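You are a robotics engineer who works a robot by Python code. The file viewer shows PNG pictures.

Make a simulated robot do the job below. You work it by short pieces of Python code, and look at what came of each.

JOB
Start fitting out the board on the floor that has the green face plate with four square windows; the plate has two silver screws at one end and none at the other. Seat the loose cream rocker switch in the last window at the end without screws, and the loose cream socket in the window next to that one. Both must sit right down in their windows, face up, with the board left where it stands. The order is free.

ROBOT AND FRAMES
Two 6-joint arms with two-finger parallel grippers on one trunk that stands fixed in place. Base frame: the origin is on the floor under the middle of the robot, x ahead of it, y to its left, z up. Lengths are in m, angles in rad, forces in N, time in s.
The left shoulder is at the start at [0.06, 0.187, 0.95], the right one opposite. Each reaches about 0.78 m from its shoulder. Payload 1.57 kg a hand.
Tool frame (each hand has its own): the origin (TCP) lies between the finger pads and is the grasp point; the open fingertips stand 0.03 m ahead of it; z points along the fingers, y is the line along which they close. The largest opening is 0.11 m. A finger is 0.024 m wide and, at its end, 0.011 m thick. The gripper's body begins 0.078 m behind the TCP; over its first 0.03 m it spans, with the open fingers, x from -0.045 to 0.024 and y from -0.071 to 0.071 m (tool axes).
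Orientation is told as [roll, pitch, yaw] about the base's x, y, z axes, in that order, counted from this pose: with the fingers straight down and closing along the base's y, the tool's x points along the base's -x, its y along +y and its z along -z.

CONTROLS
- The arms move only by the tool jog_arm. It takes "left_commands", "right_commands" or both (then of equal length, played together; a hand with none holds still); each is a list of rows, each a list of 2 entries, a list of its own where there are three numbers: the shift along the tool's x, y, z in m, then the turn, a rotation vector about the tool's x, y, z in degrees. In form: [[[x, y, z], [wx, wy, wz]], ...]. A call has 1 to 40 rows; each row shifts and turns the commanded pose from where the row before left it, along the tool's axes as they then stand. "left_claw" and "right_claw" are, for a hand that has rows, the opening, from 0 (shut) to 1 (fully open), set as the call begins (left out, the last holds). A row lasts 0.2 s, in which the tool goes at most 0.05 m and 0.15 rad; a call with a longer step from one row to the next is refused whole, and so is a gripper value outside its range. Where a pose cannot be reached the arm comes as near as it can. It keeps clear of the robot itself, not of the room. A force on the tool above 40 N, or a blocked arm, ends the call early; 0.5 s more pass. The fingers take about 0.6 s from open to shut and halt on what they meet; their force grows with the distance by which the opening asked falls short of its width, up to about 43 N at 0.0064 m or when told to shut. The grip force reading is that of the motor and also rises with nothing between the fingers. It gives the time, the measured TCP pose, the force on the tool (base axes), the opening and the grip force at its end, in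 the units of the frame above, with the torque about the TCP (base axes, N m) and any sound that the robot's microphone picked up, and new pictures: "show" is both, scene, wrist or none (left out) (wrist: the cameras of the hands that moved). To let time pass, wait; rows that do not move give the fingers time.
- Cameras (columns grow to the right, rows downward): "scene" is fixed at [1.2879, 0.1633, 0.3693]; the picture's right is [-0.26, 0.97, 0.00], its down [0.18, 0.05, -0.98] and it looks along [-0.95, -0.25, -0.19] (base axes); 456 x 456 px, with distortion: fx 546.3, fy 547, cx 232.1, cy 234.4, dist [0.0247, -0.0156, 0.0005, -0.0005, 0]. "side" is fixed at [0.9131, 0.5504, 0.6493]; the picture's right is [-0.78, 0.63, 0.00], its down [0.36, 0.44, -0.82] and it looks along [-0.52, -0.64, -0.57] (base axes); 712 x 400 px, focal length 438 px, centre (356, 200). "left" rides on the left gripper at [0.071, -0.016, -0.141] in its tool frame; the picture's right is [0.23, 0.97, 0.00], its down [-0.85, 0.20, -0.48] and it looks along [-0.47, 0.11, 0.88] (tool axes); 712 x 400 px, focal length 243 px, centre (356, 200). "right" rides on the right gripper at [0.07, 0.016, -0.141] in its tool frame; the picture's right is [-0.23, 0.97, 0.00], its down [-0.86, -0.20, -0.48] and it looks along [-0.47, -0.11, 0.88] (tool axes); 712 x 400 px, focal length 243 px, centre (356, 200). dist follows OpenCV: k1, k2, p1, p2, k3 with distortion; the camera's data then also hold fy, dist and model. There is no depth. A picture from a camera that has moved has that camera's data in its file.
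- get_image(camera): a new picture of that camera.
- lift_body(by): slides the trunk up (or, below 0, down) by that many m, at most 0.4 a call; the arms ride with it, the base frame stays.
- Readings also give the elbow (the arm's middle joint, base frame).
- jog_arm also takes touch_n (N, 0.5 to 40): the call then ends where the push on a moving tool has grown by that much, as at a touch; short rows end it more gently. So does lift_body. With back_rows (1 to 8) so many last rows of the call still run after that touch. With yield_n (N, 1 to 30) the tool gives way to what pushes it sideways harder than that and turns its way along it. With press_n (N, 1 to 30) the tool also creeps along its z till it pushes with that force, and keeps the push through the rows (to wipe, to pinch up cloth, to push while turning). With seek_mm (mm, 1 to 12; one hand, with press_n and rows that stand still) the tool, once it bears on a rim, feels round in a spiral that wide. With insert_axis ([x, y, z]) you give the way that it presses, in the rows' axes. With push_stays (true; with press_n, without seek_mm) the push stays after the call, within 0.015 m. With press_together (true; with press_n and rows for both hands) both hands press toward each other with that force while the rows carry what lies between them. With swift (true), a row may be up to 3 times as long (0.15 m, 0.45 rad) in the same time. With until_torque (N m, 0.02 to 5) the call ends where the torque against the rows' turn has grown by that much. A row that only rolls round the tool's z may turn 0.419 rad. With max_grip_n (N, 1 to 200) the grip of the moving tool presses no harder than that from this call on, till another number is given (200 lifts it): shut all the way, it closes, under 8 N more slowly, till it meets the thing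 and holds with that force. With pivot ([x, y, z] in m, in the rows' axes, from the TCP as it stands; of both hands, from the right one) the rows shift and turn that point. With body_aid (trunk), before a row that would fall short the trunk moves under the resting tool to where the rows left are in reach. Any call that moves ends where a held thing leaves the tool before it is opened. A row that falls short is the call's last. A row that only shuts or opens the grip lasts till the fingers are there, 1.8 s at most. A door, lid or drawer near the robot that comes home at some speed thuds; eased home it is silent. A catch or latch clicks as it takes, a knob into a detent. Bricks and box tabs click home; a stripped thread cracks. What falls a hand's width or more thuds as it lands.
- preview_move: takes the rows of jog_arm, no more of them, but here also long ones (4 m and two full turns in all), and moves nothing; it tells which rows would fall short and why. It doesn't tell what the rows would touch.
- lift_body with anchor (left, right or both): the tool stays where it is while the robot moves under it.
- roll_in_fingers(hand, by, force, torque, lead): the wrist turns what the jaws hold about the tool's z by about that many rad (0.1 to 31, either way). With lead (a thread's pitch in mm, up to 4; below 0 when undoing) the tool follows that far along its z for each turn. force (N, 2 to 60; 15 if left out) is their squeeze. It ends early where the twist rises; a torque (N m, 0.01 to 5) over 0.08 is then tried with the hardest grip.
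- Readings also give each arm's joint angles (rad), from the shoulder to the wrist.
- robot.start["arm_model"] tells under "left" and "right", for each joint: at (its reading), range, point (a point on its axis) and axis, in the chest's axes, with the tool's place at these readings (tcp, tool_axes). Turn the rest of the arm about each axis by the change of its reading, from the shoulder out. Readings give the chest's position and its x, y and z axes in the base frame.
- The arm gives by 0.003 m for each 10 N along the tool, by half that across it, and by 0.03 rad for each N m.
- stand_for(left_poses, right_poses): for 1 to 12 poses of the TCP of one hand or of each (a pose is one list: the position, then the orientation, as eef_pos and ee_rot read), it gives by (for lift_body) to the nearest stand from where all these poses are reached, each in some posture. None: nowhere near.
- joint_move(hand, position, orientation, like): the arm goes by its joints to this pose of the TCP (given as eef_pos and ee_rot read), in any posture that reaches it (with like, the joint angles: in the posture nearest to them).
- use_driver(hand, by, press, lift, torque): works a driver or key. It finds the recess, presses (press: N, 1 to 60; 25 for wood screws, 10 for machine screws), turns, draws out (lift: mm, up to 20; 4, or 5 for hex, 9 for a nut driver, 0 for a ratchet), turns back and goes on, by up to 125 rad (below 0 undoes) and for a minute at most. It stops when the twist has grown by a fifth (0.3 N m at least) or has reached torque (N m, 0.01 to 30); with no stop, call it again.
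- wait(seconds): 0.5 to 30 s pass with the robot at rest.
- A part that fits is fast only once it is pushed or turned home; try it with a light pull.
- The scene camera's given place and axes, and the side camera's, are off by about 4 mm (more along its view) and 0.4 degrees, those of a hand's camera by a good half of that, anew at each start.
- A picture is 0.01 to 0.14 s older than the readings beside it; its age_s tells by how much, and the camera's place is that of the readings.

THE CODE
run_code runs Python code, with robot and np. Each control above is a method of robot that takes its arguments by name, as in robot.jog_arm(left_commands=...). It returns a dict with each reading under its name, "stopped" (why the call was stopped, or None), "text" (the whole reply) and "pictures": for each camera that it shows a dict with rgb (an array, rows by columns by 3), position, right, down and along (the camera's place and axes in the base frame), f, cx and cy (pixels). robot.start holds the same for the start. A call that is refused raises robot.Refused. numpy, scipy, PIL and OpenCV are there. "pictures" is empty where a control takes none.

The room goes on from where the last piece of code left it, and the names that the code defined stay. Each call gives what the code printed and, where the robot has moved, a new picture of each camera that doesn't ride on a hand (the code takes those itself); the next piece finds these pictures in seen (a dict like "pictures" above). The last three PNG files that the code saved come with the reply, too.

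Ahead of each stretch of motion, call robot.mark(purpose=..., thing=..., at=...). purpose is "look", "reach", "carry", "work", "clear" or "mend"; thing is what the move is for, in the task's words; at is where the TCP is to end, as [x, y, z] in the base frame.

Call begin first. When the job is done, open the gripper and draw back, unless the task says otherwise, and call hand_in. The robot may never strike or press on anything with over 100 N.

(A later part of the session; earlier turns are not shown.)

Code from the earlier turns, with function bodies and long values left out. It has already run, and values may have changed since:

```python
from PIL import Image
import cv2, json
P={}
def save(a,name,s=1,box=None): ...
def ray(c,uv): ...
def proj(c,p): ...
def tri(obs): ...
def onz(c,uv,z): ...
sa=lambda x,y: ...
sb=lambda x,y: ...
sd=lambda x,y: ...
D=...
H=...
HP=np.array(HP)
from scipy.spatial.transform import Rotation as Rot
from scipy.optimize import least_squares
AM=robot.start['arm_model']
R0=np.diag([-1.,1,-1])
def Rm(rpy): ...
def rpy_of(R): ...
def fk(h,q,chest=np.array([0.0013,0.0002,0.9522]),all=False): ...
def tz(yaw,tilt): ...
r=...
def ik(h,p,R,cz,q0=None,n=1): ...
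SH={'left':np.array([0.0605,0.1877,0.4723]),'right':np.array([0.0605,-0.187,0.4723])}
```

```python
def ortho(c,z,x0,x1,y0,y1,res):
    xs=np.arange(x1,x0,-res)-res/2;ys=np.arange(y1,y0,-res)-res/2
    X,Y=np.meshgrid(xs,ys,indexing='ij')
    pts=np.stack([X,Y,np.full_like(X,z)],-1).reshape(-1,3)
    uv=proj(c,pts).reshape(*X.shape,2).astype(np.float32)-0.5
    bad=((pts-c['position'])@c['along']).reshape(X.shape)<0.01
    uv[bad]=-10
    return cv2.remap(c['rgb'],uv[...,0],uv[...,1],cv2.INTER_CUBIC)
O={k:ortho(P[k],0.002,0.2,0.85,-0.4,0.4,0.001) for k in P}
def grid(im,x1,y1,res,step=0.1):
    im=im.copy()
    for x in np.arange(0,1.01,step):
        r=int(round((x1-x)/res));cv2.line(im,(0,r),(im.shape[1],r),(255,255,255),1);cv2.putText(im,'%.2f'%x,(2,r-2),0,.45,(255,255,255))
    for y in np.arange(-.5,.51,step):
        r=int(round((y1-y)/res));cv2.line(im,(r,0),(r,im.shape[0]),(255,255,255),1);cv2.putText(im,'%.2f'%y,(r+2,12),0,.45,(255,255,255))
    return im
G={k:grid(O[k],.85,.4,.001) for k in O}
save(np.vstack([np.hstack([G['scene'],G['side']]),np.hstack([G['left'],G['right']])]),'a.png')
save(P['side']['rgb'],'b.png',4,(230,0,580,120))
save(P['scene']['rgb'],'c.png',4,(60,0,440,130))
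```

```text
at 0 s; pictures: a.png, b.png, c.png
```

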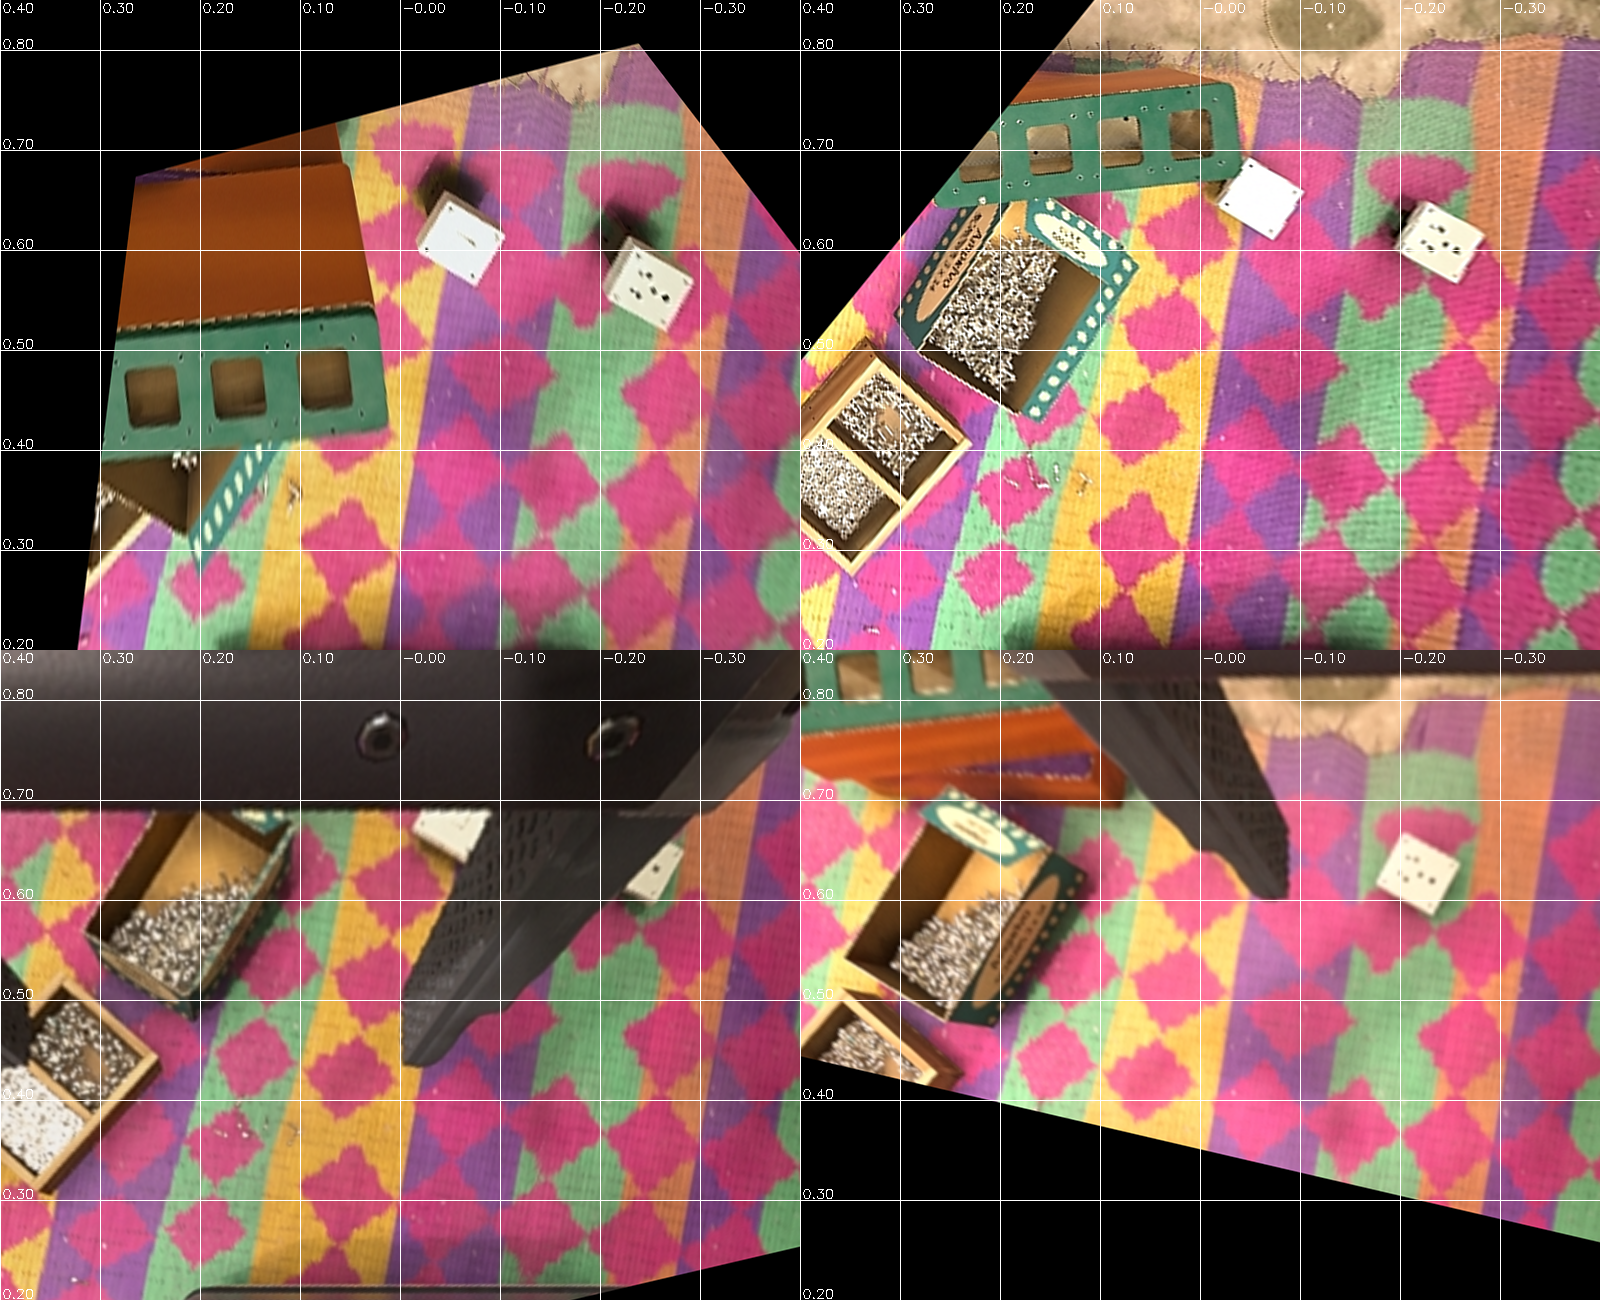

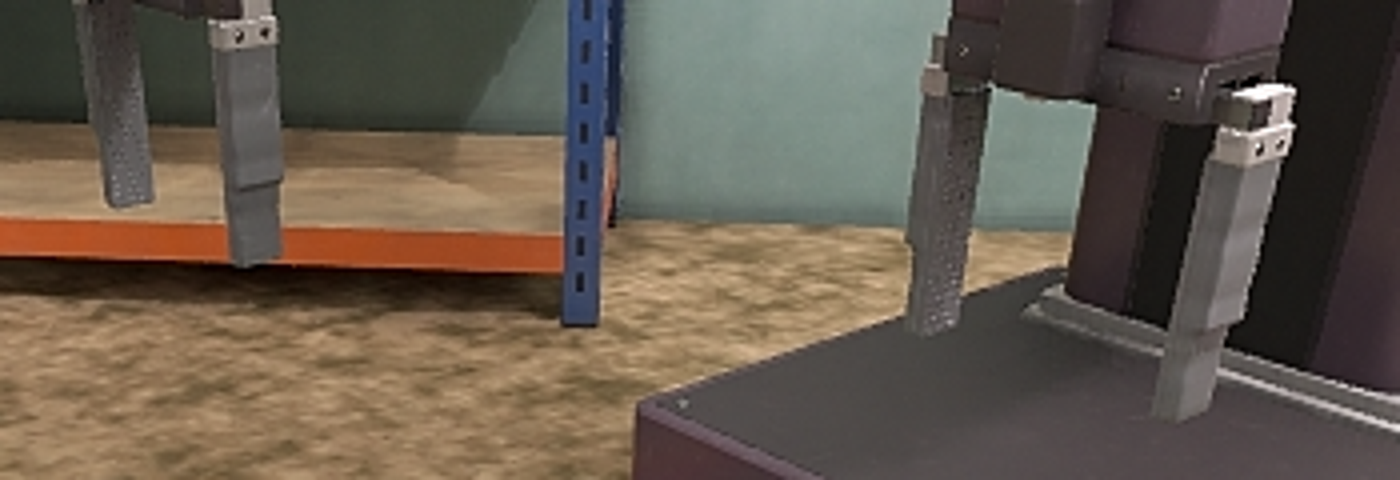

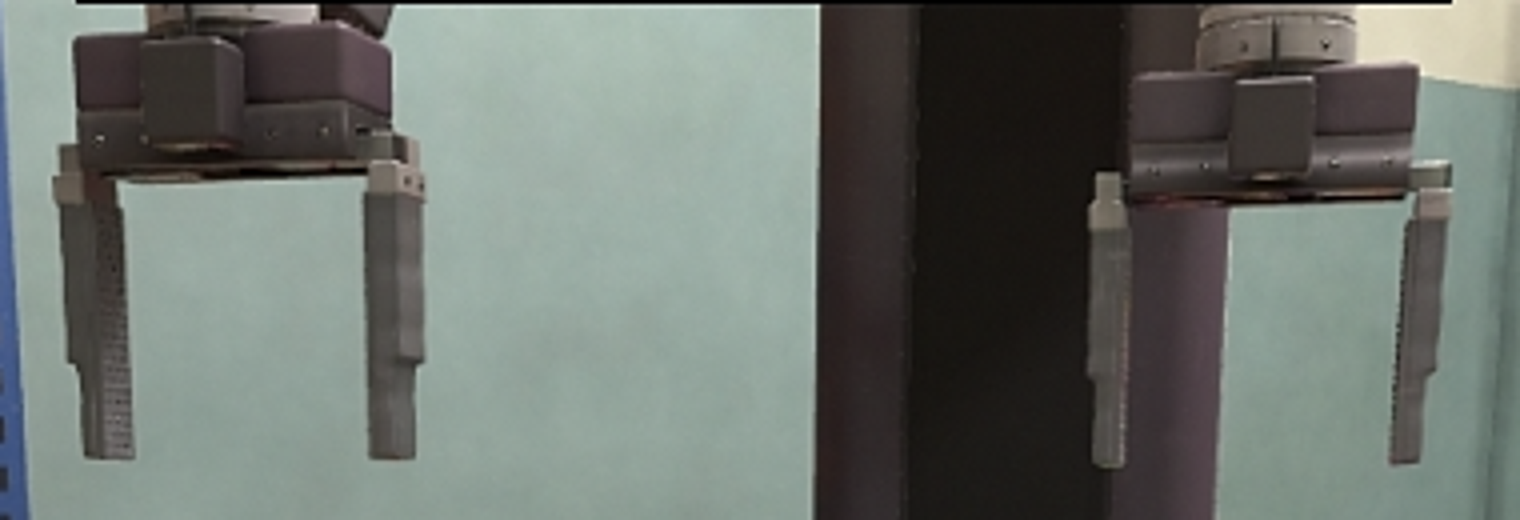

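```python
def feat(im):
    f=im.astype(np.float32)+10;s=f.sum(-1,keepdims=True)
    return cv2.GaussianBlur(f/s,(0,0),1.5)
def subpix(r):
    _,mx,_,(j,i)=cv2.minMaxLoc(r)
    if i in(0,r.shape[0]-1) or j in (0,r.shape[1]-1): return None
    A=r[i-1:i+2,j-1:j+2].astype(float)
    g=np.array([A[2,1]-A[0,1],A[1,2]-A[1,0]])/2
    Hh=np.array([[A[2,1]+A[0,1]-2*A[1,1],(A[2,2]+A[0,0]-A[0,2]-A[2,0])/4],[0,A[1,2]+A[1,0]-2*A[1,1]]]);Hh[1,0]=Hh[0,1]
    ev=np.linalg.eigvalsh(Hh)
    if ev.max()>-1e-4: return None
    d=-np.linalg.solve(Hh,g)
    return i+d[0],j+d[1],mx,-ev.max()
def match(ca,cb,x0=.22,x1=.8,y0=-.4,y1=.3,res=.001,hw=25,sr=18,thr=.93,step=30,z=0.002):
    Oa,Ob=ortho(ca,z,x0,x1,y0,y1,res),ortho(cb,z,x0,x1,y0,y1,res);A,B=feat(Oa),feat(Ob);out=[]
    for i in range(hw+sr,A.shape[0]-hw-sr,step):
        for j in range(hw+sr,A.shape[1]-hw-sr,step):
            pa=Oa[i-hw:i+hw,j-hw:j+hw].astype(int);pb=Ob[i-hw:i+hw,j-hw:j+hw].astype(int)
            if min(pa.max(-1).min(),pb.max(-1).min())<70 or max(pa.min(-1).max(),pb.min(-1).max())>205: continue
            r=cv2.matchTemplate(B[i-hw-sr:i+hw+sr,j-hw-sr:j+hw+sr],A[i-hw:i+hw,j-hw:j+hw],cv2.TM_CCOEFF_NORMED)
            s=subpix(r)
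            if s is None or s[2]<thr or s[3]<0.004: continue
            p=np.array([x1-i*res,y1-j*res,z]);q=p-np.array([(s[0]-sr)*res,(s[1]-sr)*res,0])
            out.append((proj(ca,p)[0],proj(cb,q)[0]))
    return out
M={}
for a,b in [('side','scene'),('side','left'),('side','right'),('left','right'),('scene','right'),('scene','left')]:
    M[a,b]=match(P[a],P[b]);print(a,b,len(M[a,b]))
def adj(c,x):
    B=np.array([c['right'],c['down'],c['along']]).T
    u,_,vt=np.linalg.svd(B);B=u@vt
    B2=B@Rot.from_rotvec(x[3:6]).as_matrix();d=dict(c)
    d['position']=np.array(c['position'])+B@x[:3];d['right'],d['down'],d['along']=B2.T
    return d
def rays(c,uv):
    uv=np.array(uv,float).reshape(-1,2)
    if 'dist' in c:
        K=np.array([[c['f'],0,c['cx']],[0,c['fy'],c['cy']],[0,0,1]])
        xy=cv2.undistortPoints(uv[:,None],K,np.array(c['dist']))[:,0]
    else: xy=(uv-[c['cx'],c['cy']])/c['f']
    return c['along']+xy[:,:1]*c['right']+xy[:,1:]*c['down']
def onzs(c,uv,z):
    d=rays(c,uv);return c['position']+d*((z-c['position'][2])/d[:,2:])
names=['scene','side','left','right']
pairs=[(sa(*u),sd(*v)) for k in D for u,v in zip(*D[k])]+[(sb(*u),sd(*v)) for u,v in H]
S=robot.start
def tp(h,v,S=S): return np.array(S[h+'_eef_pos'])+Rm(S[h+'_ee_rot'])@np.array(v)
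known=[('scene',tp('right',[0,-.0605,.03]),(60+110/4,459/4)),('scene',tp('right',[0,.0605,.03]),(60+392/4,460/4)),('scene',tp('left',[0,-.0605,.03]),(60+1109/4,466/4)),('scene',tp('left',[0,.0605,.03]),(60+1405/4,464/4)),
('side',tp('right',[0,-.0605,.03]),(230+130/4,202/4)),('side',tp('right',[0,.0605,.03]),(230+257/4,261/4)),('side',tp('left',[0,-.0605,.03]),(230+932/4,328/4)),('side',tp('left',[0,.0605,.03]),(230+1180/4,412/4))]
def resid(x):
    C={n:adj(P[n],x[6*i:6*i+6]) for i,n in enumerate(names)};z=x[24];r=[]
    for (a,b),m in M.items():
        if not m: continue
        ua=np.array([t[0] for t in m]);ub=np.array([t[1] for t in m])
        r.append(((onzs(C[a],ua,z)-onzs(C[b],ub,z))[:,:2]/0.001).ravel())
    for u,v in pairs:
        o1,d1=ray(C['scene'],u);o2,d2=ray(C['side'],v);n=np.cross(d1,d2);r.append([(o1-o2)@n/np.linalg.norm(n)/0.0006])
    for n,p,uv in known: r.append((proj(C[n],p)[0]-uv)/0.6)
    sg=np.r_[[.003,.003,.006,.005,.005,.005]*2,[.002,.002,.003,.003,.003,.003]*2]
    r.append(x[:24]/sg);r.append([(z-.002)/.002])
    return np.concatenate(r)
s=least_squares(resid,np.zeros(25),loss='soft_l1',x_scale=1e-3);X=s.x
print(X[:24].reshape(4,6),X[24]);r=resid(X);print(np.median(abs(r)),r[-61:])
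CAL={n:X[6*i:6*i+6] for i,n in enumerate(names)}
C={n:adj(P[n],CAL[n]) for n in names}
T=np.array([tri([(C['scene'],u),(C['side'],v)])[0] for u,v in pairs])
for k in range(5):
    pts=T[4*k:4*k+4]
    if k>1: pts=pts[[0,1,3,2]]
    print(pts.mean(0),pts[:,2],[(float(np.linalg.norm(pts[i]-pts[i-1]).round(4)),float(np.degrees(np.arctan2(*(pts[i]-pts[i-1])[1::-1])).round(1))) for i in range(4)])
```

```text
side scene 44
side left 51
side right 55
left right 53
scene right 31
scene left 28
[[-0.0003  0.0002 -0.0043 -0.0017  0.0019 -0.0035]
 [ 0.0006 -0.0026  0.0047  0.0015 -0.0038 -0.0034]
 [ 0.0012 -0.001   0.0037 -0.0013  0.0035  0.0006]
 [ 0.0002  0.0008 -0.0022 -0.0009  0.      0.0066]] 0.0014721013961505104
0.20664260831695924 [-2.3453  1.0058  5.1781 -0.2127 -4.017   1.8085  4.6824 -1.0192  0.3434
  0.3853  0.6011 -0.3896 -0.3848 -0.2462 -0.7335  0.3475  0.0714  0.1803
 -0.9085  0.3328 -0.2465  0.434  -0.4038  0.0076  0.6006 -0.7665 -0.3203
 -0.204   0.533   0.5022 -0.1068 -0.1067  0.2916 -0.2004  0.0796  0.4471
 -0.0934  0.0816 -0.715  -0.3336  0.3887 -0.7074  0.189  -0.8539  0.7819
  0.29   -0.7619 -0.6827  0.6186 -0.5207  1.2304 -0.4277  1.164   0.2151
  0.1125  0.3818 -0.7327 -0.3047  0.0013  2.2015 -0.2639]
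[ 0.6182 -0.2171  0.0274] [0.0282 0.027  0.027  0.0275] [(0.0623, -119.3), (0.0555, 153.2), (0.0634, 61.3), (0.056, -28.0)]
[ 0.6594 -0.0428  0.0277] [0.0284 0.027  0.0272 0.0283] [(0.0619, -120.9), (0.056, 150.5), (0.0635, 58.6), (0.0554, -31.1)]
[0.7507 0.1074 0.1261] [0.1257 0.1266 0.1259 0.1261] [(0.0434, -83.4), (0.0514, 6.1), (0.0436, 98.4), (0.05, -173.6)]
[0.7443 0.1645 0.1263] [0.1264 0.1261 0.1265 0.1261] [(0.0439, -83.5), (0.0504, 6.6), (0.0436, 96.1), (0.0507, -173.8)]
[0.7381 0.2215 0.1263] [0.1261 0.1263 0.126  0.1266] [(0.0436, -84.2), (0.0501, 6.2), (0.0435, 96.6), (0.0495, -173.9)]
at 0 s; pictures: none, as the robot has not moved
```

```python
def avg(cam,n=6):
    ps=[robot.get_image(camera=cam)['pictures'][cam] for _ in range(n)]
    c=dict(ps[-1]);c['rgb']=np.mean([p['rgb'] for p in ps],0).round().astype(np.uint8);return c
def local(c,ctr,yaw,hx,hy,res,ticks=0.01):
    a=np.radians(yaw);ex=np.array([np.cos(a),np.sin(a),0]);ey=np.array([-np.sin(a),np.cos(a),0])
    nx,ny=int(round(2*hx/res)),int(round(2*hy/res))
    xs=hx-(np.arange(nx)+.5)*res;ys=hy-(np.arange(ny)+.5)*res
    Xg,Yg=np.meshgrid(xs,ys,indexing='ij');pts=np.array(ctr)+Xg[...,None]*ex+Yg[...,None]*ey
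    uv=proj(c,pts.reshape(-1,3)).reshape(nx,ny,2).astype(np.float32)-.5
    im=cv2.remap(c['rgb'],uv[...,0],uv[...,1],cv2.INTER_CUBIC)
    if ticks:
        for x in np.arange(-20,21)*ticks:
            for y in np.arange(-20,21)*ticks:
                cv2.circle(im,(int(round((hy-y)/res)),int(round((hx-x)/res))),3 if x==0 and y==0 else 1,(255,0,0),-1)
    return im
for n in names:
    P[n]=avg(n);C[n]=adj(P[n],CAL[n])
W1=np.array([0.7507,0.1074,0.1262]);W2=np.array([0.7444,0.1645,0.1262])
save(np.vstack([local(C[n],W2,6.3,.04,.1,.0002) for n in ['scene','side','right']]),'a.png')
SO=np.array([0.6182,-0.2171,0.0275]);SW=np.array([0.6594,-0.0428,0.0275])
save(np.vstack([np.hstack([local(C[n],SO,-28.5,.05,.05,.0002) for n in ['scene','side','right']]),np.hstack([local(C[n],SW,-30.8,.05,.05,.0002) for n in ['scene','side','left']])]),'b.png')
g=(255*(P['scene']['rgb']/255.)**0.55).astype(np.uint8)
save(g,'c.png',9,(60,345,240,430))
```

```text
at 0 s; pictures: a.png, b.png, c.png
```

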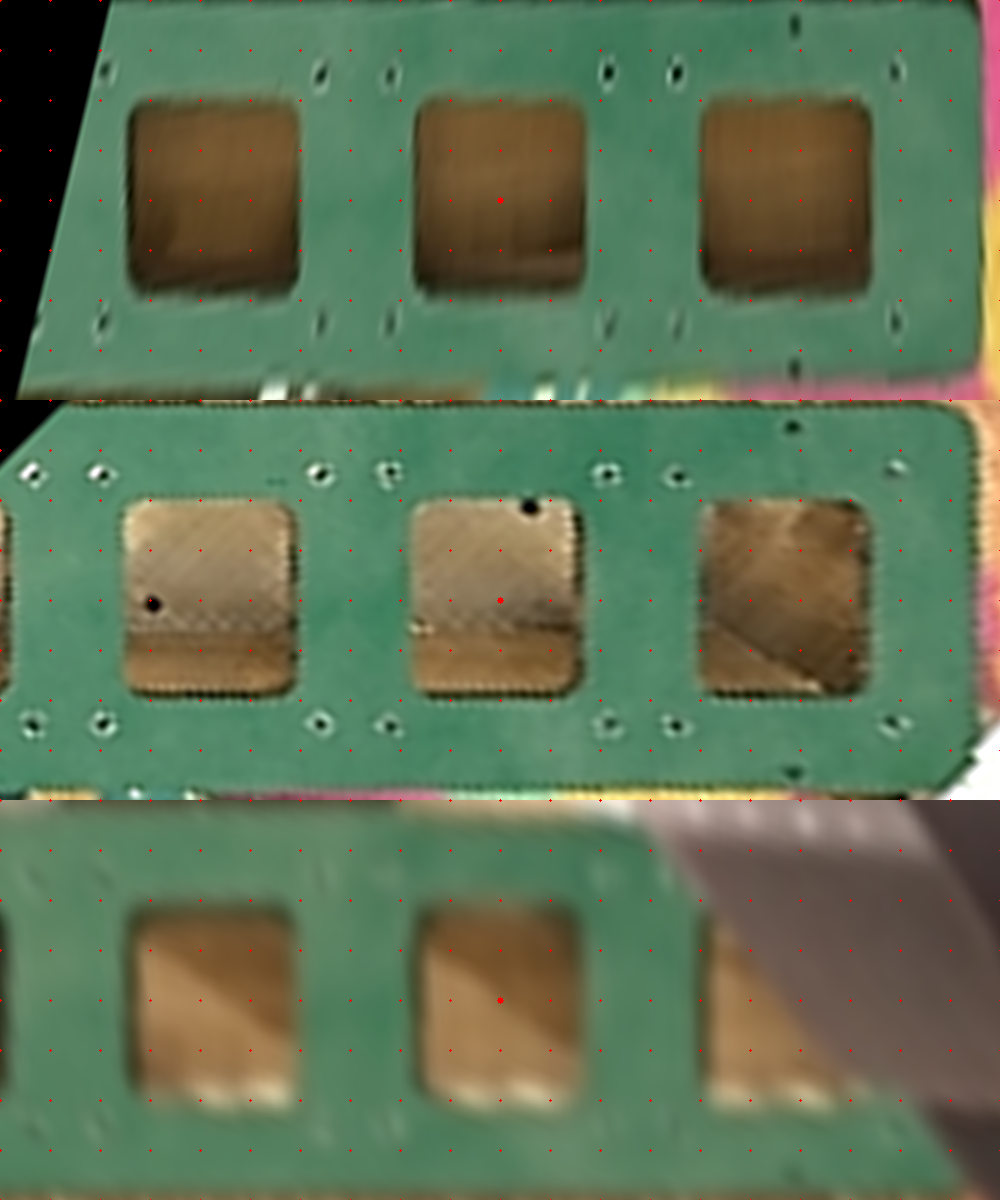

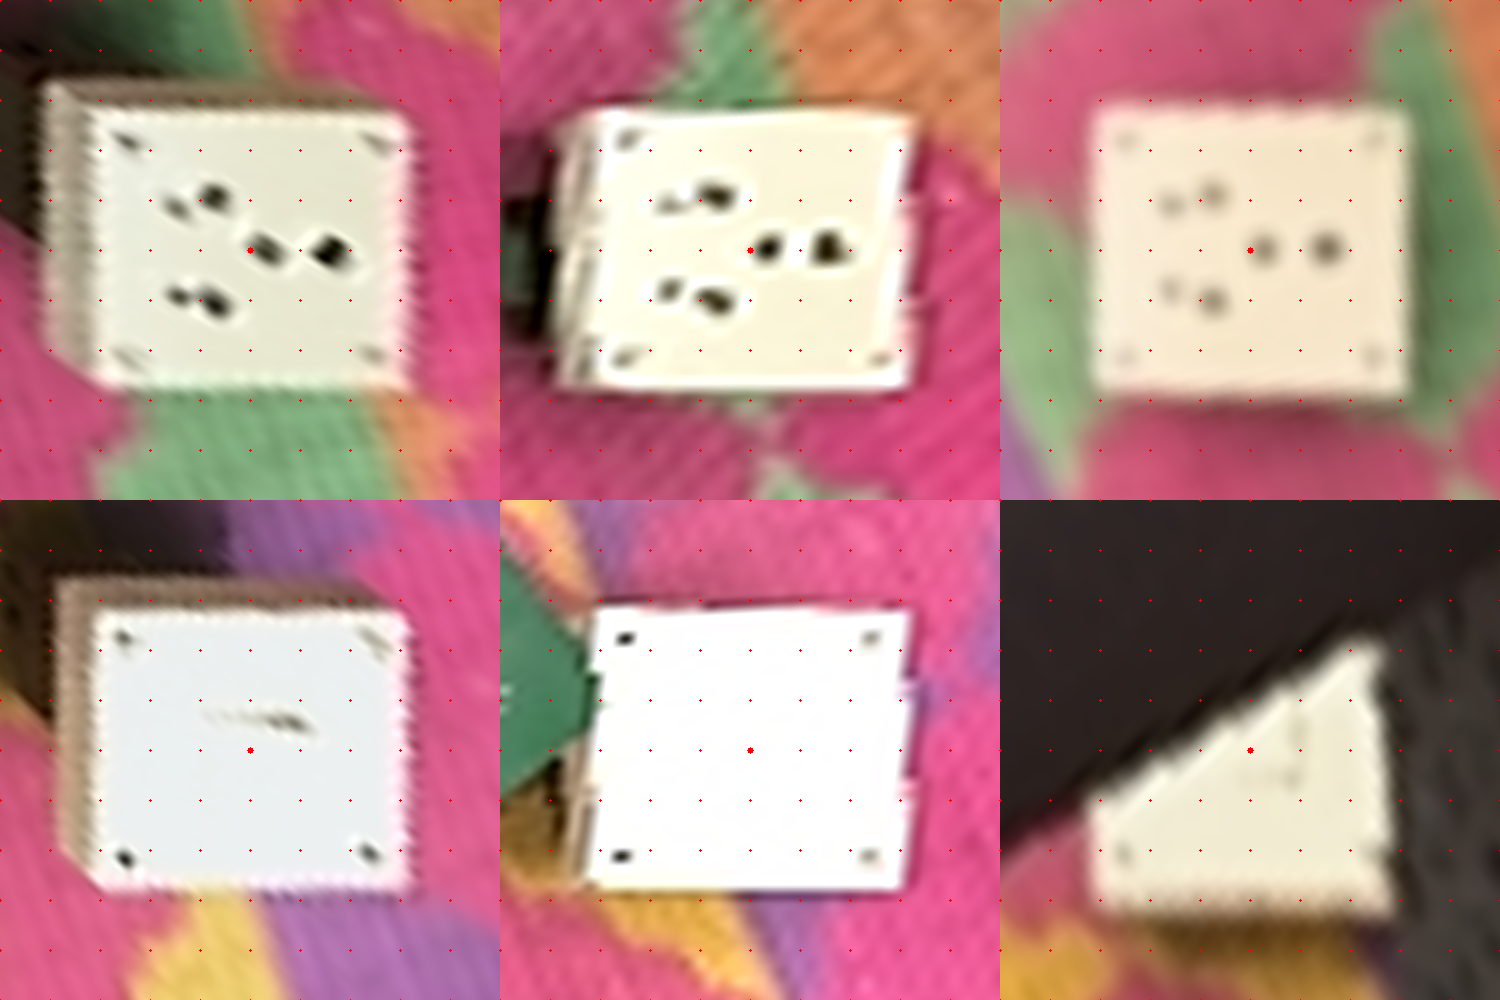

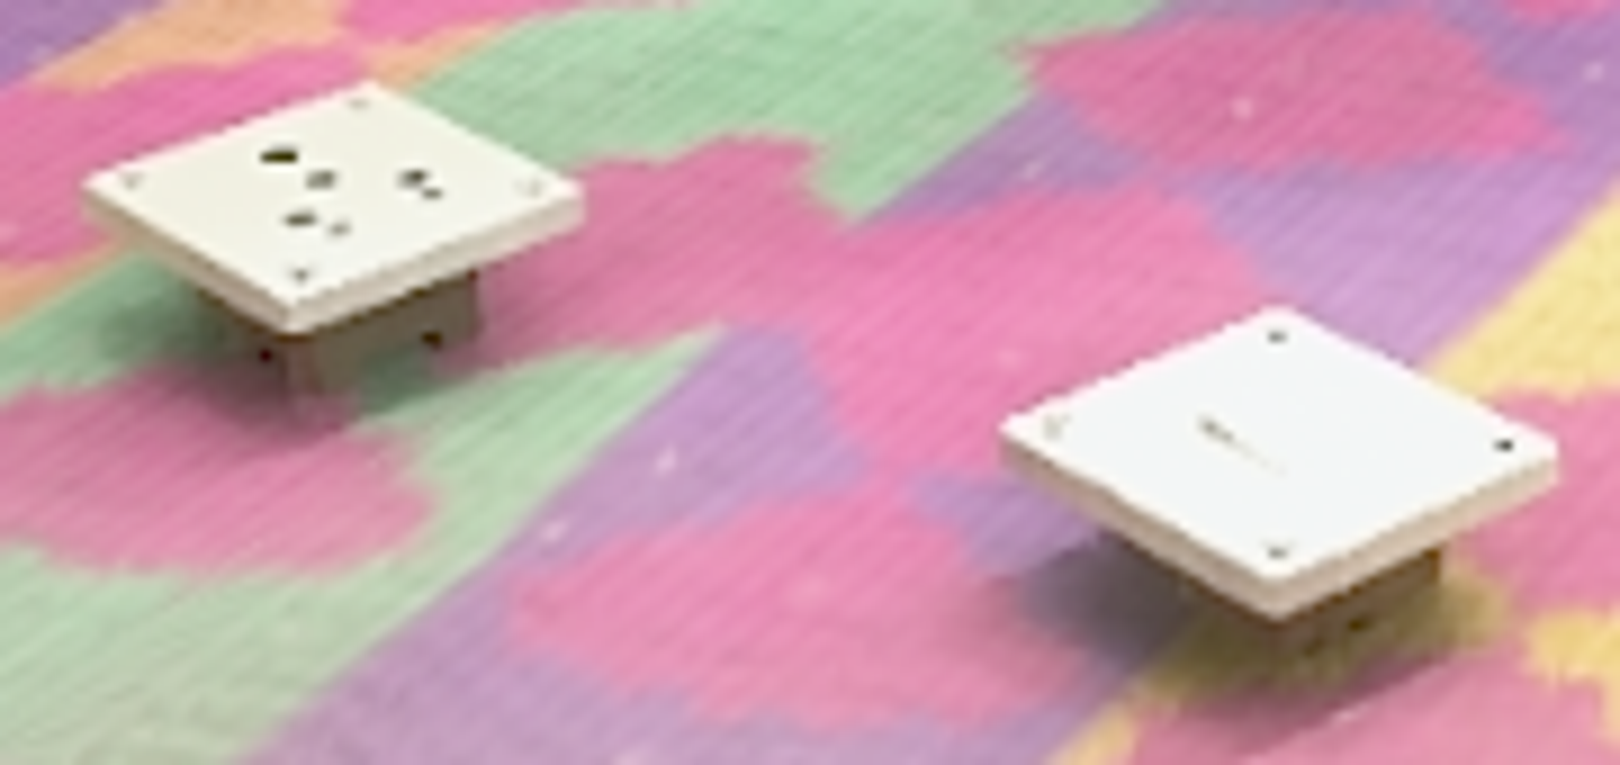

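```python
SO=np.array([0.6184,-0.2170,0.0272]);SOy=-28.5
SW=np.array([0.6599,-0.0425,0.0272]);SWy=-31.0
BY=6.3
def gpose(top,yaw,tilt,d,off=0.0):
    t=np.radians(tilt);h=d-0.0025
    lo=-h*np.tan(t);hi=min(h/np.tan(t),0.024/np.cos(t)+lo)
    R=tz(yaw,tilt);e=np.array([np.cos(np.radians(yaw)),np.sin(np.radians(yaw)),0])
    corner=np.array(top)+e*(off-(lo+hi)/2)-[0,0,d]
    return corner-R@np.array([0.012,0,0.03]),R
CZ=0.9522-0.478
def chk(h,name,p,R,q0=None):
    q,e=ik(h,p,R,CZ,q0);pts=fk(h,q,np.array([0.0013,0.0002,CZ]),all=True)[2]
    print(h,name,'tcp',p.round(3),'q',q.round(2),'err %.4f'%e,'wd %.3f'%np.linalg.norm(pts[5]-pts[1]),'cam',(p+R@[.071,0,-.141]).round(3));return q
q=None
for t in (20,25): q=chk('right','so',*gpose(SO,SOy,t,.014))
for L in [(0.54,-0.03,.0272),(0.55,-0.02,.0272)]:
  for y in (60,70,80):
    chk('right','L%d'%y,*gpose(L,y,24,.014),q);chk('left','L',*gpose(L,y-90,48,.011))
for t in (45,48,52):
    print('tilt',t)
    for dz in (0.011,0.05):
        chk('left','w2',*gpose(W2+[0,0,dz],BY,t,.011));chk('left','w1',*gpose(W1+[0,0,dz],BY,t,.011))
    chk('left','sw',*gpose(SW,SWy,t,.012));chk('left','sw up',*gpose(SW+[0,0,.04],SWy,t,.012))
for y in (-65,-50,-35,-20,-5,10,25): chk('left','L2 %d'%y,*gpose((0.56,-0.05,.0272),y,48,.011))
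```

```text
right so tcp [ 0.612 -0.213  0.045] q [-0.03  1.57  0.    0.84 -0.4   0.46  0.86] err 0.0000 wd 0.518 cam [ 0.511 -0.159  0.154]
right so tcp [ 0.61  -0.212  0.045] q [-0.05  1.53  0.    0.99 -0.76  0.33  1.24] err 0.0000 wd 0.504 cam [ 0.501 -0.153  0.143]
right L60 tcp [ 0.535 -0.038  0.045] q [-0.15  1.44  0.    1.24 -2.09 -0.38  1.27] err 0.0000 wd 0.476 cam [ 0.474 -0.144  0.145]
left L tcp [ 0.528 -0.023  0.045] q [-0.37  1.51  0.    1.58 -0.16 -0.78  0.01] err 0.0000 wd 0.426 cam [0.397 0.053 0.087]
right L70 tcp [ 0.537 -0.039  0.045] q [-0.12  1.48  0.    1.12 -2.28 -0.5   1.29] err 0.0000 wd 0.491 cam [ 0.495 -0.154  0.145]
left L tcp [ 0.527 -0.025  0.045] q [-0.47  1.51  0.    1.58  0.13 -0.79 -0.01] err 0.0000 wd 0.426 cam [0.384 0.027 0.087]
right L80 tcp [ 0.538 -0.039  0.045] q [-0.11  1.54  0.    0.97 -2.43 -0.64  1.28] err 0.0000 wd 0.507 cam [ 0.517 -0.159  0.145]
left L tcp [ 0.527 -0.028  0.045] q [-0.57  1.51  0.    1.54  0.43 -0.76 -0.05] err 0.0000 wd 0.433 cam [ 0.377 -0.001  0.087]
right L60 tcp [ 0.545 -0.028  0.045] q [-0.17  1.47  0.    1.15 -2.2  -0.4   1.41] err 0.0000 wd 0.487 cam [ 0.484 -0.134  0.145]
left L tcp [ 0.538 -0.013  0.045] q [-0.33  1.51  0.    1.55 -0.21 -0.76  0.02] err 0.0000 wd 0.431 cam [0.407 0.063 0.087]
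right L70 tcp [ 0.547 -0.029  0.045] q [-0.14  1.51  0.    1.03 -2.36 -0.53  1.39] err 0.0000 wd 0.501 cam [ 0.505 -0.144  0.145]
left L tcp [ 0.537 -0.015  0.045] q [-0.43  1.51  0.    1.56  0.09 -0.77 -0.01] err 0.0000 wd 0.429 cam [0.394 0.037 0.087]
right L80 tcp [ 0.548 -0.029  0.045] q [-0.13  1.58  0.    0.85 -2.48 -0.69  1.36] err 0.0000 wd 0.517 cam [ 0.527 -0.149  0.145]
left L tcp [ 0.537 -0.018  0.045] q [-0.53  1.52  0.    1.52  0.39 -0.74 -0.05] err 0.0000 wd 0.435 cam [0.387 0.009 0.087]
tilt 45
left w2 tcp [0.732 0.163 0.156] q [-0.09  1.49  0.    0.77  2.21 -0.17 -2.08] err 0.0000 wd 0.523 cam [0.583 0.147 0.205]
left w1 tcp [0.738 0.106 0.156] q [-0.2   1.61  0.    0.51  2.45 -0.34 -2.26] err 0.0000 wd 0.536 cam [0.589 0.09  0.205]
left w2 tcp [0.732 0.163 0.195] q [-0.09  1.36  0.    0.89  2.25 -0.18 -2.12] err 0.0000 wd 0.513 cam [0.583 0.147 0.244]
left w1 tcp [0.738 0.106 0.195] q [-0.2   1.45  0.    0.7   2.39 -0.32 -2.2 ] err 0.0000 wd 0.527 cam [0.589 0.09  0.244]
left sw tcp [ 0.649 -0.036  0.045] q [-0.3   1.75  0.    0.7  -1.16 -0.19  0.98] err 0.0000 wd 0.527 cam [0.52  0.041 0.094]
left sw up tcp [ 0.649 -0.036  0.085] q [-0.3   1.57  0.    0.94 -0.91 -0.22  0.72] err 0.0000 wd 0.509 cam [0.52  0.041 0.134]
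tilt 48
left w2 tcp [0.731 0.163 0.155] q [-0.09  1.48  0.    0.85  1.48 -0.15 -1.35] err 0.0000 wd 0.517 cam [0.58  0.146 0.197]
left w1 tcp [0.737 0.106 0.155] q [-0.2   1.57  0.    0.64  2.05 -0.26 -1.85] err 0.0000 wd 0.531 cam [0.586 0.089 0.197]
left w2 tcp [0.731 0.163 0.194] q [-0.09  1.35  0.    0.97  1.55 -0.15 -1.42] err 0.0000 wd 0.507 cam [0.58  0.146 0.236]
left w1 tcp [0.737 0.106 0.194] q [-0.2   1.42  0.    0.8   2.   -0.25 -1.8 ] err 0.0000 wd 0.521 cam [0.586 0.089 0.236]
left sw tcp [ 0.649 -0.036  0.044] q [-0.29  1.75  0.    0.74 -0.81 -0.26  0.63] err 0.0000 wd 0.525 cam [0.518 0.043 0.086]
left sw up tcp [ 0.649 -0.036  0.084] q [-0.29  1.58  0.    0.98 -0.67 -0.3   0.48] err 0.0000 wd 0.505 cam [0.518 0.043 0.126]
tilt 52
left w2 tcp [0.73  0.163 0.154] q [-0.1   1.47  0.    0.93  0.81 -0.22 -0.67] err 0.0000 wd 0.510 cam [0.576 0.146 0.185]
left w1 tcp [0.737 0.106 0.154] q [-0.21  1.55  0.    0.75  1.43 -0.25 -1.23] err 0.0000 wd 0.524 cam [0.583 0.089 0.185]
left w2 tcp [0.73  0.163 0.193] q [-0.1   1.35  0.    1.05  0.84 -0.22 -0.7 ] err 0.0000 wd 0.499 cam [0.576 0.146 0.224]
left w1 tcp [0.737 0.106 0.193] q [-0.21  1.41  0.    0.89  1.41 -0.25 -1.2 ] err 0.0000 wd 0.513 cam [0.583 0.089 0.224]
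left sw tcp [ 0.648 -0.035  0.043] q [-0.29  1.77  0.    0.78 -0.6  -0.36  0.41] err 0.0000 wd 0.522 cam [0.515 0.044 0.074]
left sw up tcp [ 0.648 -0.035  0.083] q [-0.29  1.6   0.    1.01 -0.52 -0.41  0.33] err 0.0000 wd 0.502 cam [0.515 0.044 0.114]
left L2 -65 tcp [ 0.554 -0.038  0.045] q [-0.15  1.64  0.    1.05 -1.45 -0.68  0.62] err 0.0000 wd 0.498 cam [0.49  0.1   0.087]
left L2 -50 tcp [ 0.551 -0.04   0.045] q [-0.23  1.56  0.    1.31 -0.84 -0.64  0.27] err 0.0000 wd 0.467 cam [0.454 0.077 0.087]
left L2 -35 tcp [ 0.549 -0.042  0.045] q [-0.36  1.53  0.    1.43 -0.31 -0.67  0.07] err 0.0000 wd 0.449 cam [0.424 0.045 0.087]
left L2 -20 tcp [ 0.547 -0.045  0.045] q [-0.5   1.53  0.    1.45  0.17 -0.68 -0.04] err 0.0000 wd 0.447 cam [0.404 0.007 0.087]
left L2 -5 tcp [ 0.547 -0.049  0.045] q [-0.62  1.55  0.    1.35  0.69 -0.64 -0.2 ] err 0.0000 wd 0.461 cam [ 0.395 -0.036  0.087]
left L2 10 tcp [ 0.547 -0.052  0.045] q [-0.72  1.61  0.    1.14  1.28 -0.65 -0.51] err 0.0000 wd 0.489 cam [ 0.397 -0.079  0.087]
left L2 25 tcp [ 0.548 -0.056  0.045] q [-0.78  1.76  0.    0.72  1.86 -0.81 -0.92] err 0.0000 wd 0.526 cam [ 0.41  -0.12   0.087]
at 0 s; pictures: none, as the robot has not moved
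```

```python
from scipy.special import comb
ST=robot.start
def pose(h): return np.array(ST[h+'_eef_pos']),Rm(ST[h+'_ee_rot'])
def show(r,hs=('left','right')):
    global ST
    ST=r
    print('t',r['time_s'],'stopped',r['stopped'],'chest',r['chest position'],r['trunk travel left (down, up)'])
    for h in hs: print(h,np.array(r[h+'_eef_pos']),np.degrees(r[h+'_ee_rot']).round(2),'F',r[h+'_ft_force'],'T',r[h+'_torque'],'w',r[h+'_width'],'g',r[h+'_gripper_force'],'q',r[h+'_joint angles'])
    for l in r['text'].split('\n'):
        if not l.startswith(('left_','right_','time_s','chest','trunk')): print('  >',l)
def bez(cp,s):
    cp=np.array(cp,float);n=len(cp)-1
    return sum(comb(n,i)*(s**i*(1-s)**(n-i))[:,None]*cp[i] for i in range(n+1))
def path(cp,ce,v=0.04,w=0.12,ease=True):
    # Bezier in position and in roll/pitch/yaw, timed with soft start and end
    s=np.linspace(0,1,400);p=bez(cp,s);e=bez(ce,s)
    L=np.r_[0,np.cumsum(np.maximum(np.linalg.norm(np.diff(p,axis=0),axis=1)/v,np.linalg.norm(np.diff(e,axis=0),axis=1)/w))]
    n=int(np.ceil(L[-1]))+(2 if ease else 0);n=max(n,1)
    k=np.arange(n);sp=np.minimum(1,np.minimum(k+1,n-k)/3.) if ease else np.ones(n)
    u=np.interp(np.cumsum(sp)/sp.sum()*L[-1],L,s)
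    return [(a,Rm(b)) for a,b in zip(bez(cp,u),bez(ce,u))]
def rows(start,poses):
    p,R=start;out=[]
    for p2,R2 in poses:
        out.append([(R.T@(p2-p)).tolist(),np.degrees(Rot.from_matrix(R.T@R2).as_rotvec()).tolist()]);p,R=p2,R2
    return out
Z=[[0,0,0],[0,0,0]]
def sim(h,poses,q=None,every=1):
    q=np.array(ST[h+'_joint angles']) if q is None else q
    for i,(p,R) in enumerate(poses):
        q2,e=ik(h,p,R,CZ,q)
        if i%every==0 or i==len(poses)-1: print(i,p.round(3),q2.round(2),'dq %.2f'%abs(q2-q).max(),'ERR' if e>1e-4 else '')
        q=q2
    return q
robot.mark(purpose='reach',thing='loose cream socket',at=[0.482,-0.23,0.2])
show(robot.lift_body(by=-0.25,anchor='both'))
```

```text
t 4.2 stopped None chest [0.0004, -0.0007, 0.7017] [-0.228, 0.762]
left [0.3079 0.1535 0.4201] [-0.06  0.11  0.  ] F [-0.6, 0.0, 0.2] T [0.0, -0.04, 0.01] w 0.1098 g 0.0 q [-0.136, 0.642, 0.0, 2.423, -0.005, 0.079, 0.143]
right [ 0.4801 -0.2303  0.4197] [ 0.    0.   -0.06] F [0.4, 0.1, 0.7] T [-0.01, -0.01, -0.02] w 0.1101 g 0.0 q [0.103, 0.927, 0.0, 1.587, 0.0, 0.628, -0.103]
at 4 s; pictures: scene, side
```

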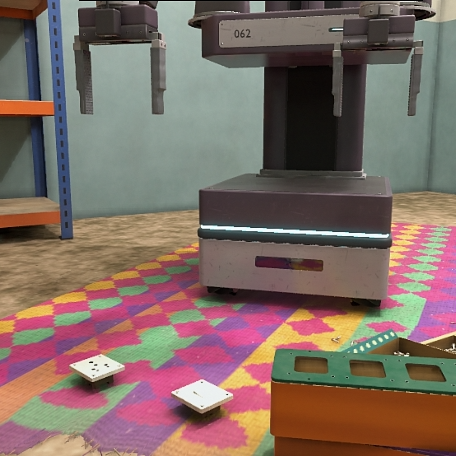

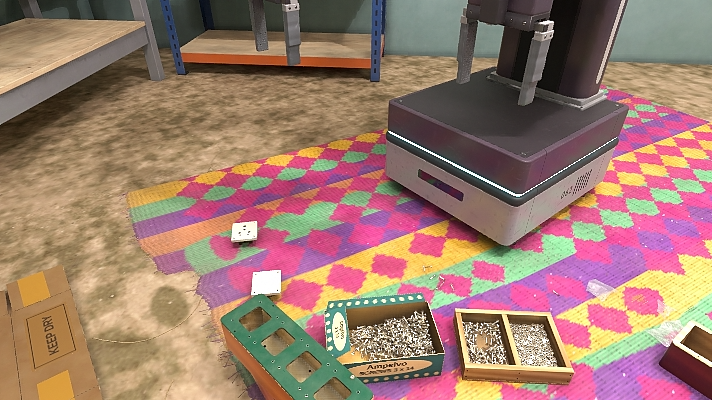

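```python
b=tri([(C['scene'],(391,198)),(C['side'],(524,164))]);print('base corner',b)
assert b[0][0]<0.26
show(robot.lift_body(by=-0.228))
CZ=ST['chest position'][2]
TR=21
pg,Rg=gpose(SO,SOy,TR,.014)
p0,Rc=pose('right')
ph=pg+[0,0,0.04]
PA=path([p0,ph+[-0.02,0,0.07],ph],[rpy_of(Rc),rpy_of(Rg),rpy_of(Rg)])
q=sim('right',PA)
print(robot.preview_move(right_commands=rows(pose('right'),PA))['text'])
L=np.array([0.55,-0.03,0.0272]);LY=70
pl,Rl=gpose(L,LY,TR,.014)
PB=path([pg,pg+[0.005,0,.05],pg+[0.02,0.1,.04],pl+[0.01,0,.05],pl+[0,0,.005]],[rpy_of(Rg)]*2+[rpy_of(Rl)]*2)
q=sim('right',[(pg,Rg)]+PB,q)
```

```text
base corner (array([0.2209, 0.1915, 0.2404]), [np.float64(0.0005851150417127959), np.float64(0.0005851150417127568)])
t 7.5 stopped None chest [0.0007, 0.001, 0.4745] [0.0, 0.99]
left [0.3084 0.1539 0.1922] [0.06 0.11 0.  ] F [0.3, -0.2, -0.6] T [-0.04, 0.03, 0.0] w 0.1098 g 0.0 q [-0.136, 0.639, 0.0, 2.423, -0.009, 0.082, 0.145]
right [ 0.4811 -0.2315  0.1908] [ 0.    0.   -0.06] F [0.3, 0.4, -0.1] T [0.0, 0.01, -0.05] w 0.1101 g 0.1 q [0.103, 0.929, 0.0, 1.583, 0.0, 0.63, -0.103]
0 [ 0.488 -0.23   0.189] [ 0.1   0.94  0.    1.58  0.    0.6  -0.07] dq 0.03 
1 [ 0.502 -0.228  0.183] [ 0.09  0.96  0.    1.56 -0.    0.56  0.  ] dq 0.07 
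2 [ 0.524 -0.225  0.174] [ 0.07  1.    0.    1.52 -0.03  0.48  0.14] dq 0.14 
3 [ 0.546 -0.221  0.163] [ 0.05  1.05  0.    1.47 -0.12  0.42  0.34] dq 0.19 
4 [ 0.569 -0.218  0.146] [ 0.01  1.13  0.    1.38 -0.26  0.38  0.59] dq 0.25 
5 [ 0.594 -0.214  0.12 ] [-0.02  1.26  0.    1.23 -0.43  0.38  0.86] dq 0.27 
6 [ 0.607 -0.213  0.098] [-0.03  1.36  0.    1.1  -0.47  0.4   0.93] dq 0.13 
7 [ 0.611 -0.213  0.086] [-0.03  1.42  0.    1.03 -0.46  0.42  0.93] dq 0.07 
every row is in reach
0 [ 0.611 -0.213  0.046] [-0.03  1.56  0.    0.87 -0.45  0.43  0.92] dq 0.15 
1 [ 0.613 -0.211  0.058] [-0.03  1.52  0.    0.92 -0.44  0.42  0.89] dq 0.05 
2 [ 0.614 -0.202  0.068] [-0.04  1.48  0.    0.97 -0.41  0.39  0.79] dq 0.10 
3 [ 0.615 -0.189  0.075] [-0.05  1.44  0.    1.02 -0.34  0.35  0.63] dq 0.16 
4 [ 0.614 -0.176  0.08 ] [-0.05  1.42  0.    1.06 -0.25  0.32  0.44] dq 0.19 
5 [ 0.613 -0.164  0.082] [-0.06  1.4   0.    1.09 -0.13  0.29  0.23] dq 0.22 
6 [ 0.611 -0.151  0.084] [-0.06  1.39  0.    1.11  0.01  0.28 -0.01] dq 0.24 
7 [ 0.608 -0.139  0.085] [-0.07  1.38  0.    1.13  0.16  0.28 -0.26] dq 0.25 
8 [ 0.605 -0.127  0.086] [-0.07  1.38  0.    1.13  0.29  0.29 -0.5 ] dq 0.24 
9 [ 0.6   -0.115  0.086] [-0.08  1.37  0.    1.14  0.41  0.31 -0.71] dq 0.21 
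10 [ 0.596 -0.103  0.085] [-0.09  1.38  0.    1.14  0.49  0.34 -0.89] dq 0.19 
11 [ 0.59  -0.092  0.085] [-0.09  1.38  0.    1.13  0.55  0.37 -1.05] dq 0.16 
12 [ 0.584 -0.08   0.083] [-0.1   1.39  0.    1.12  0.59  0.41 -1.19] dq 0.14 
13 [ 0.577 -0.069  0.081] [-0.11  1.4   0.    1.1   0.62  0.45 -1.31] dq 0.12 
14 [ 0.569 -0.058  0.077] [-0.12  1.41  0.    1.08  0.63  0.49 -1.42] dq 0.11 
15 [ 0.56  -0.047  0.071] [-0.13  1.43  0.    1.06  0.64  0.53 -1.52] dq 0.10 
16 [ 0.552 -0.04   0.062] [-0.14  1.46  0.    1.04  0.65  0.54 -1.6 ] dq 0.07 
17 [ 0.547 -0.038  0.051] [-0.15  1.49  0.    1.02  0.66  0.54 -1.63] dq 0.03
at 8 s; pictures: scene, side
```

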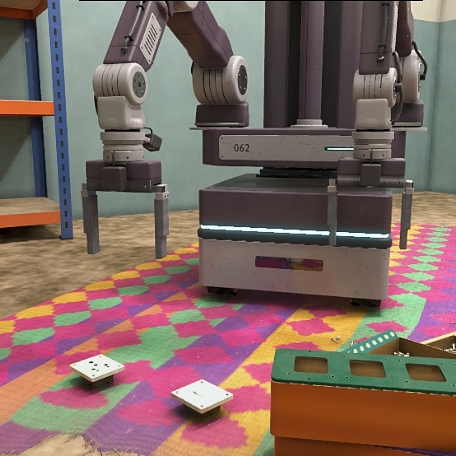

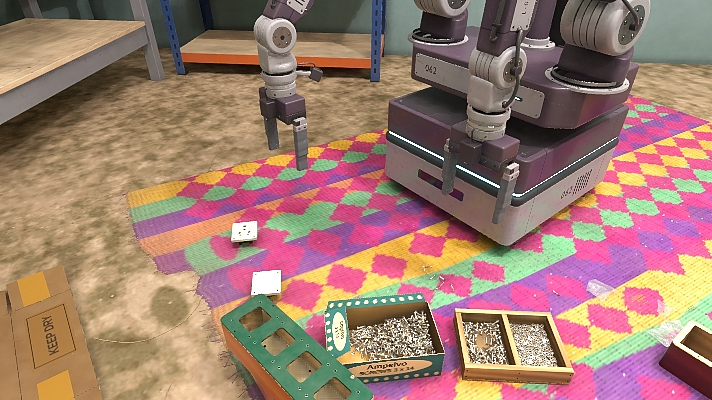

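```python
def cam(n,k=3): return adj(avg(n,k),CAL[n])
LOG=[]
def snap(tag,cs=names):
    d={n:avg(n,4) for n in cs};LOG.append((tag,{k:v for k,v in ST.items() if k!='pictures'},d));return {n:adj(d[n],CAL[n]) for n in cs}
snap('low')
def Rz(y): return Rot.from_euler('z',y,degrees=True).as_matrix()
def boxl(c,R,lo,hi):
    v=[np.array(c)+R@np.array([x,y,z]) for x in (lo[0],hi[0]) for y in (lo[1],hi[1]) for z in (lo[2],hi[2])]
    return [(v[i],v[j]) for i in range(8) for j in range(i) if bin(i^j).count('1')==1]
def fingers(h):
    p,R=pose(h);w=ST[h+'_width']/2
    return boxl(p,R,(-.012,w,0),(.012,w+.011,.03))+boxl(p,R,(-.012,-w-.011,0),(.012,-w,.03))
def overlay(c,lines,ctr,hw,hh,s,gamma=1):
    u,v=proj(c,ctr)[0].round().astype(int);box=(u-hw,v-hh,u+hw,v+hh)
    a=(255*(c['rgb']/255.)**gamma).astype(np.uint8)
    im=np.array(Image.fromarray(a).crop(box).resize((2*hw*s,2*hh*s),Image.BICUBIC))
    for a,b in lines:
        q=(proj(c,np.array([a,b]))-box[:2])*s
        cv2.line(im,tuple(q[0].round().astype(int).tolist()),tuple(q[1].round().astype(int).tolist()),(0,255,255),1,cv2.LINE_AA)
    print('box',[int(t) for t in box],s);return im
robot.mark(purpose='reach',thing='loose cream socket',at=pg.tolist())
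show(robot.jog_arm(right_commands=rows(pose('right'),PA),right_claw=0.8),['right']);print(ph)
V=snap('so_hover')
ln=fingers('right')+boxl(SO,Rz(SOy),(-.0275,-.031,-.005),(.0275,.031,0))
save(overlay(V['right'],ln,pose('right')[0]-[0,0,.04],150,100,5),'a.png')
save(np.hstack([overlay(V[n],ln,SO+[0,0,.03],55,55,7) for n in ['scene','side']]),'b.png')
```

```text
t 9.7 stopped None chest [0.0007, 0.0011, 0.4744] [0.0, 0.99]
right [ 0.6102 -0.2121  0.0841] [ -0.23 -20.86 -28.3 ] F [-0.3, -1.2, -0.7] T [-0.03, -0.01, -0.02] w 0.0882 g 0.1 q [-0.037, 1.422, 0.0, 1.014, -0.456, 0.428, 0.922]
  > right joints allow a turn about the tool's z of: [2.094, -3.84]
[ 0.6114 -0.2132  0.0855]
box [198, 54, 498, 254] 5
box [41, 292, 151, 402] 7
box [188, 165, 298, 275] 7
at 10 s; pictures: scene, side, a.png, b.png
```

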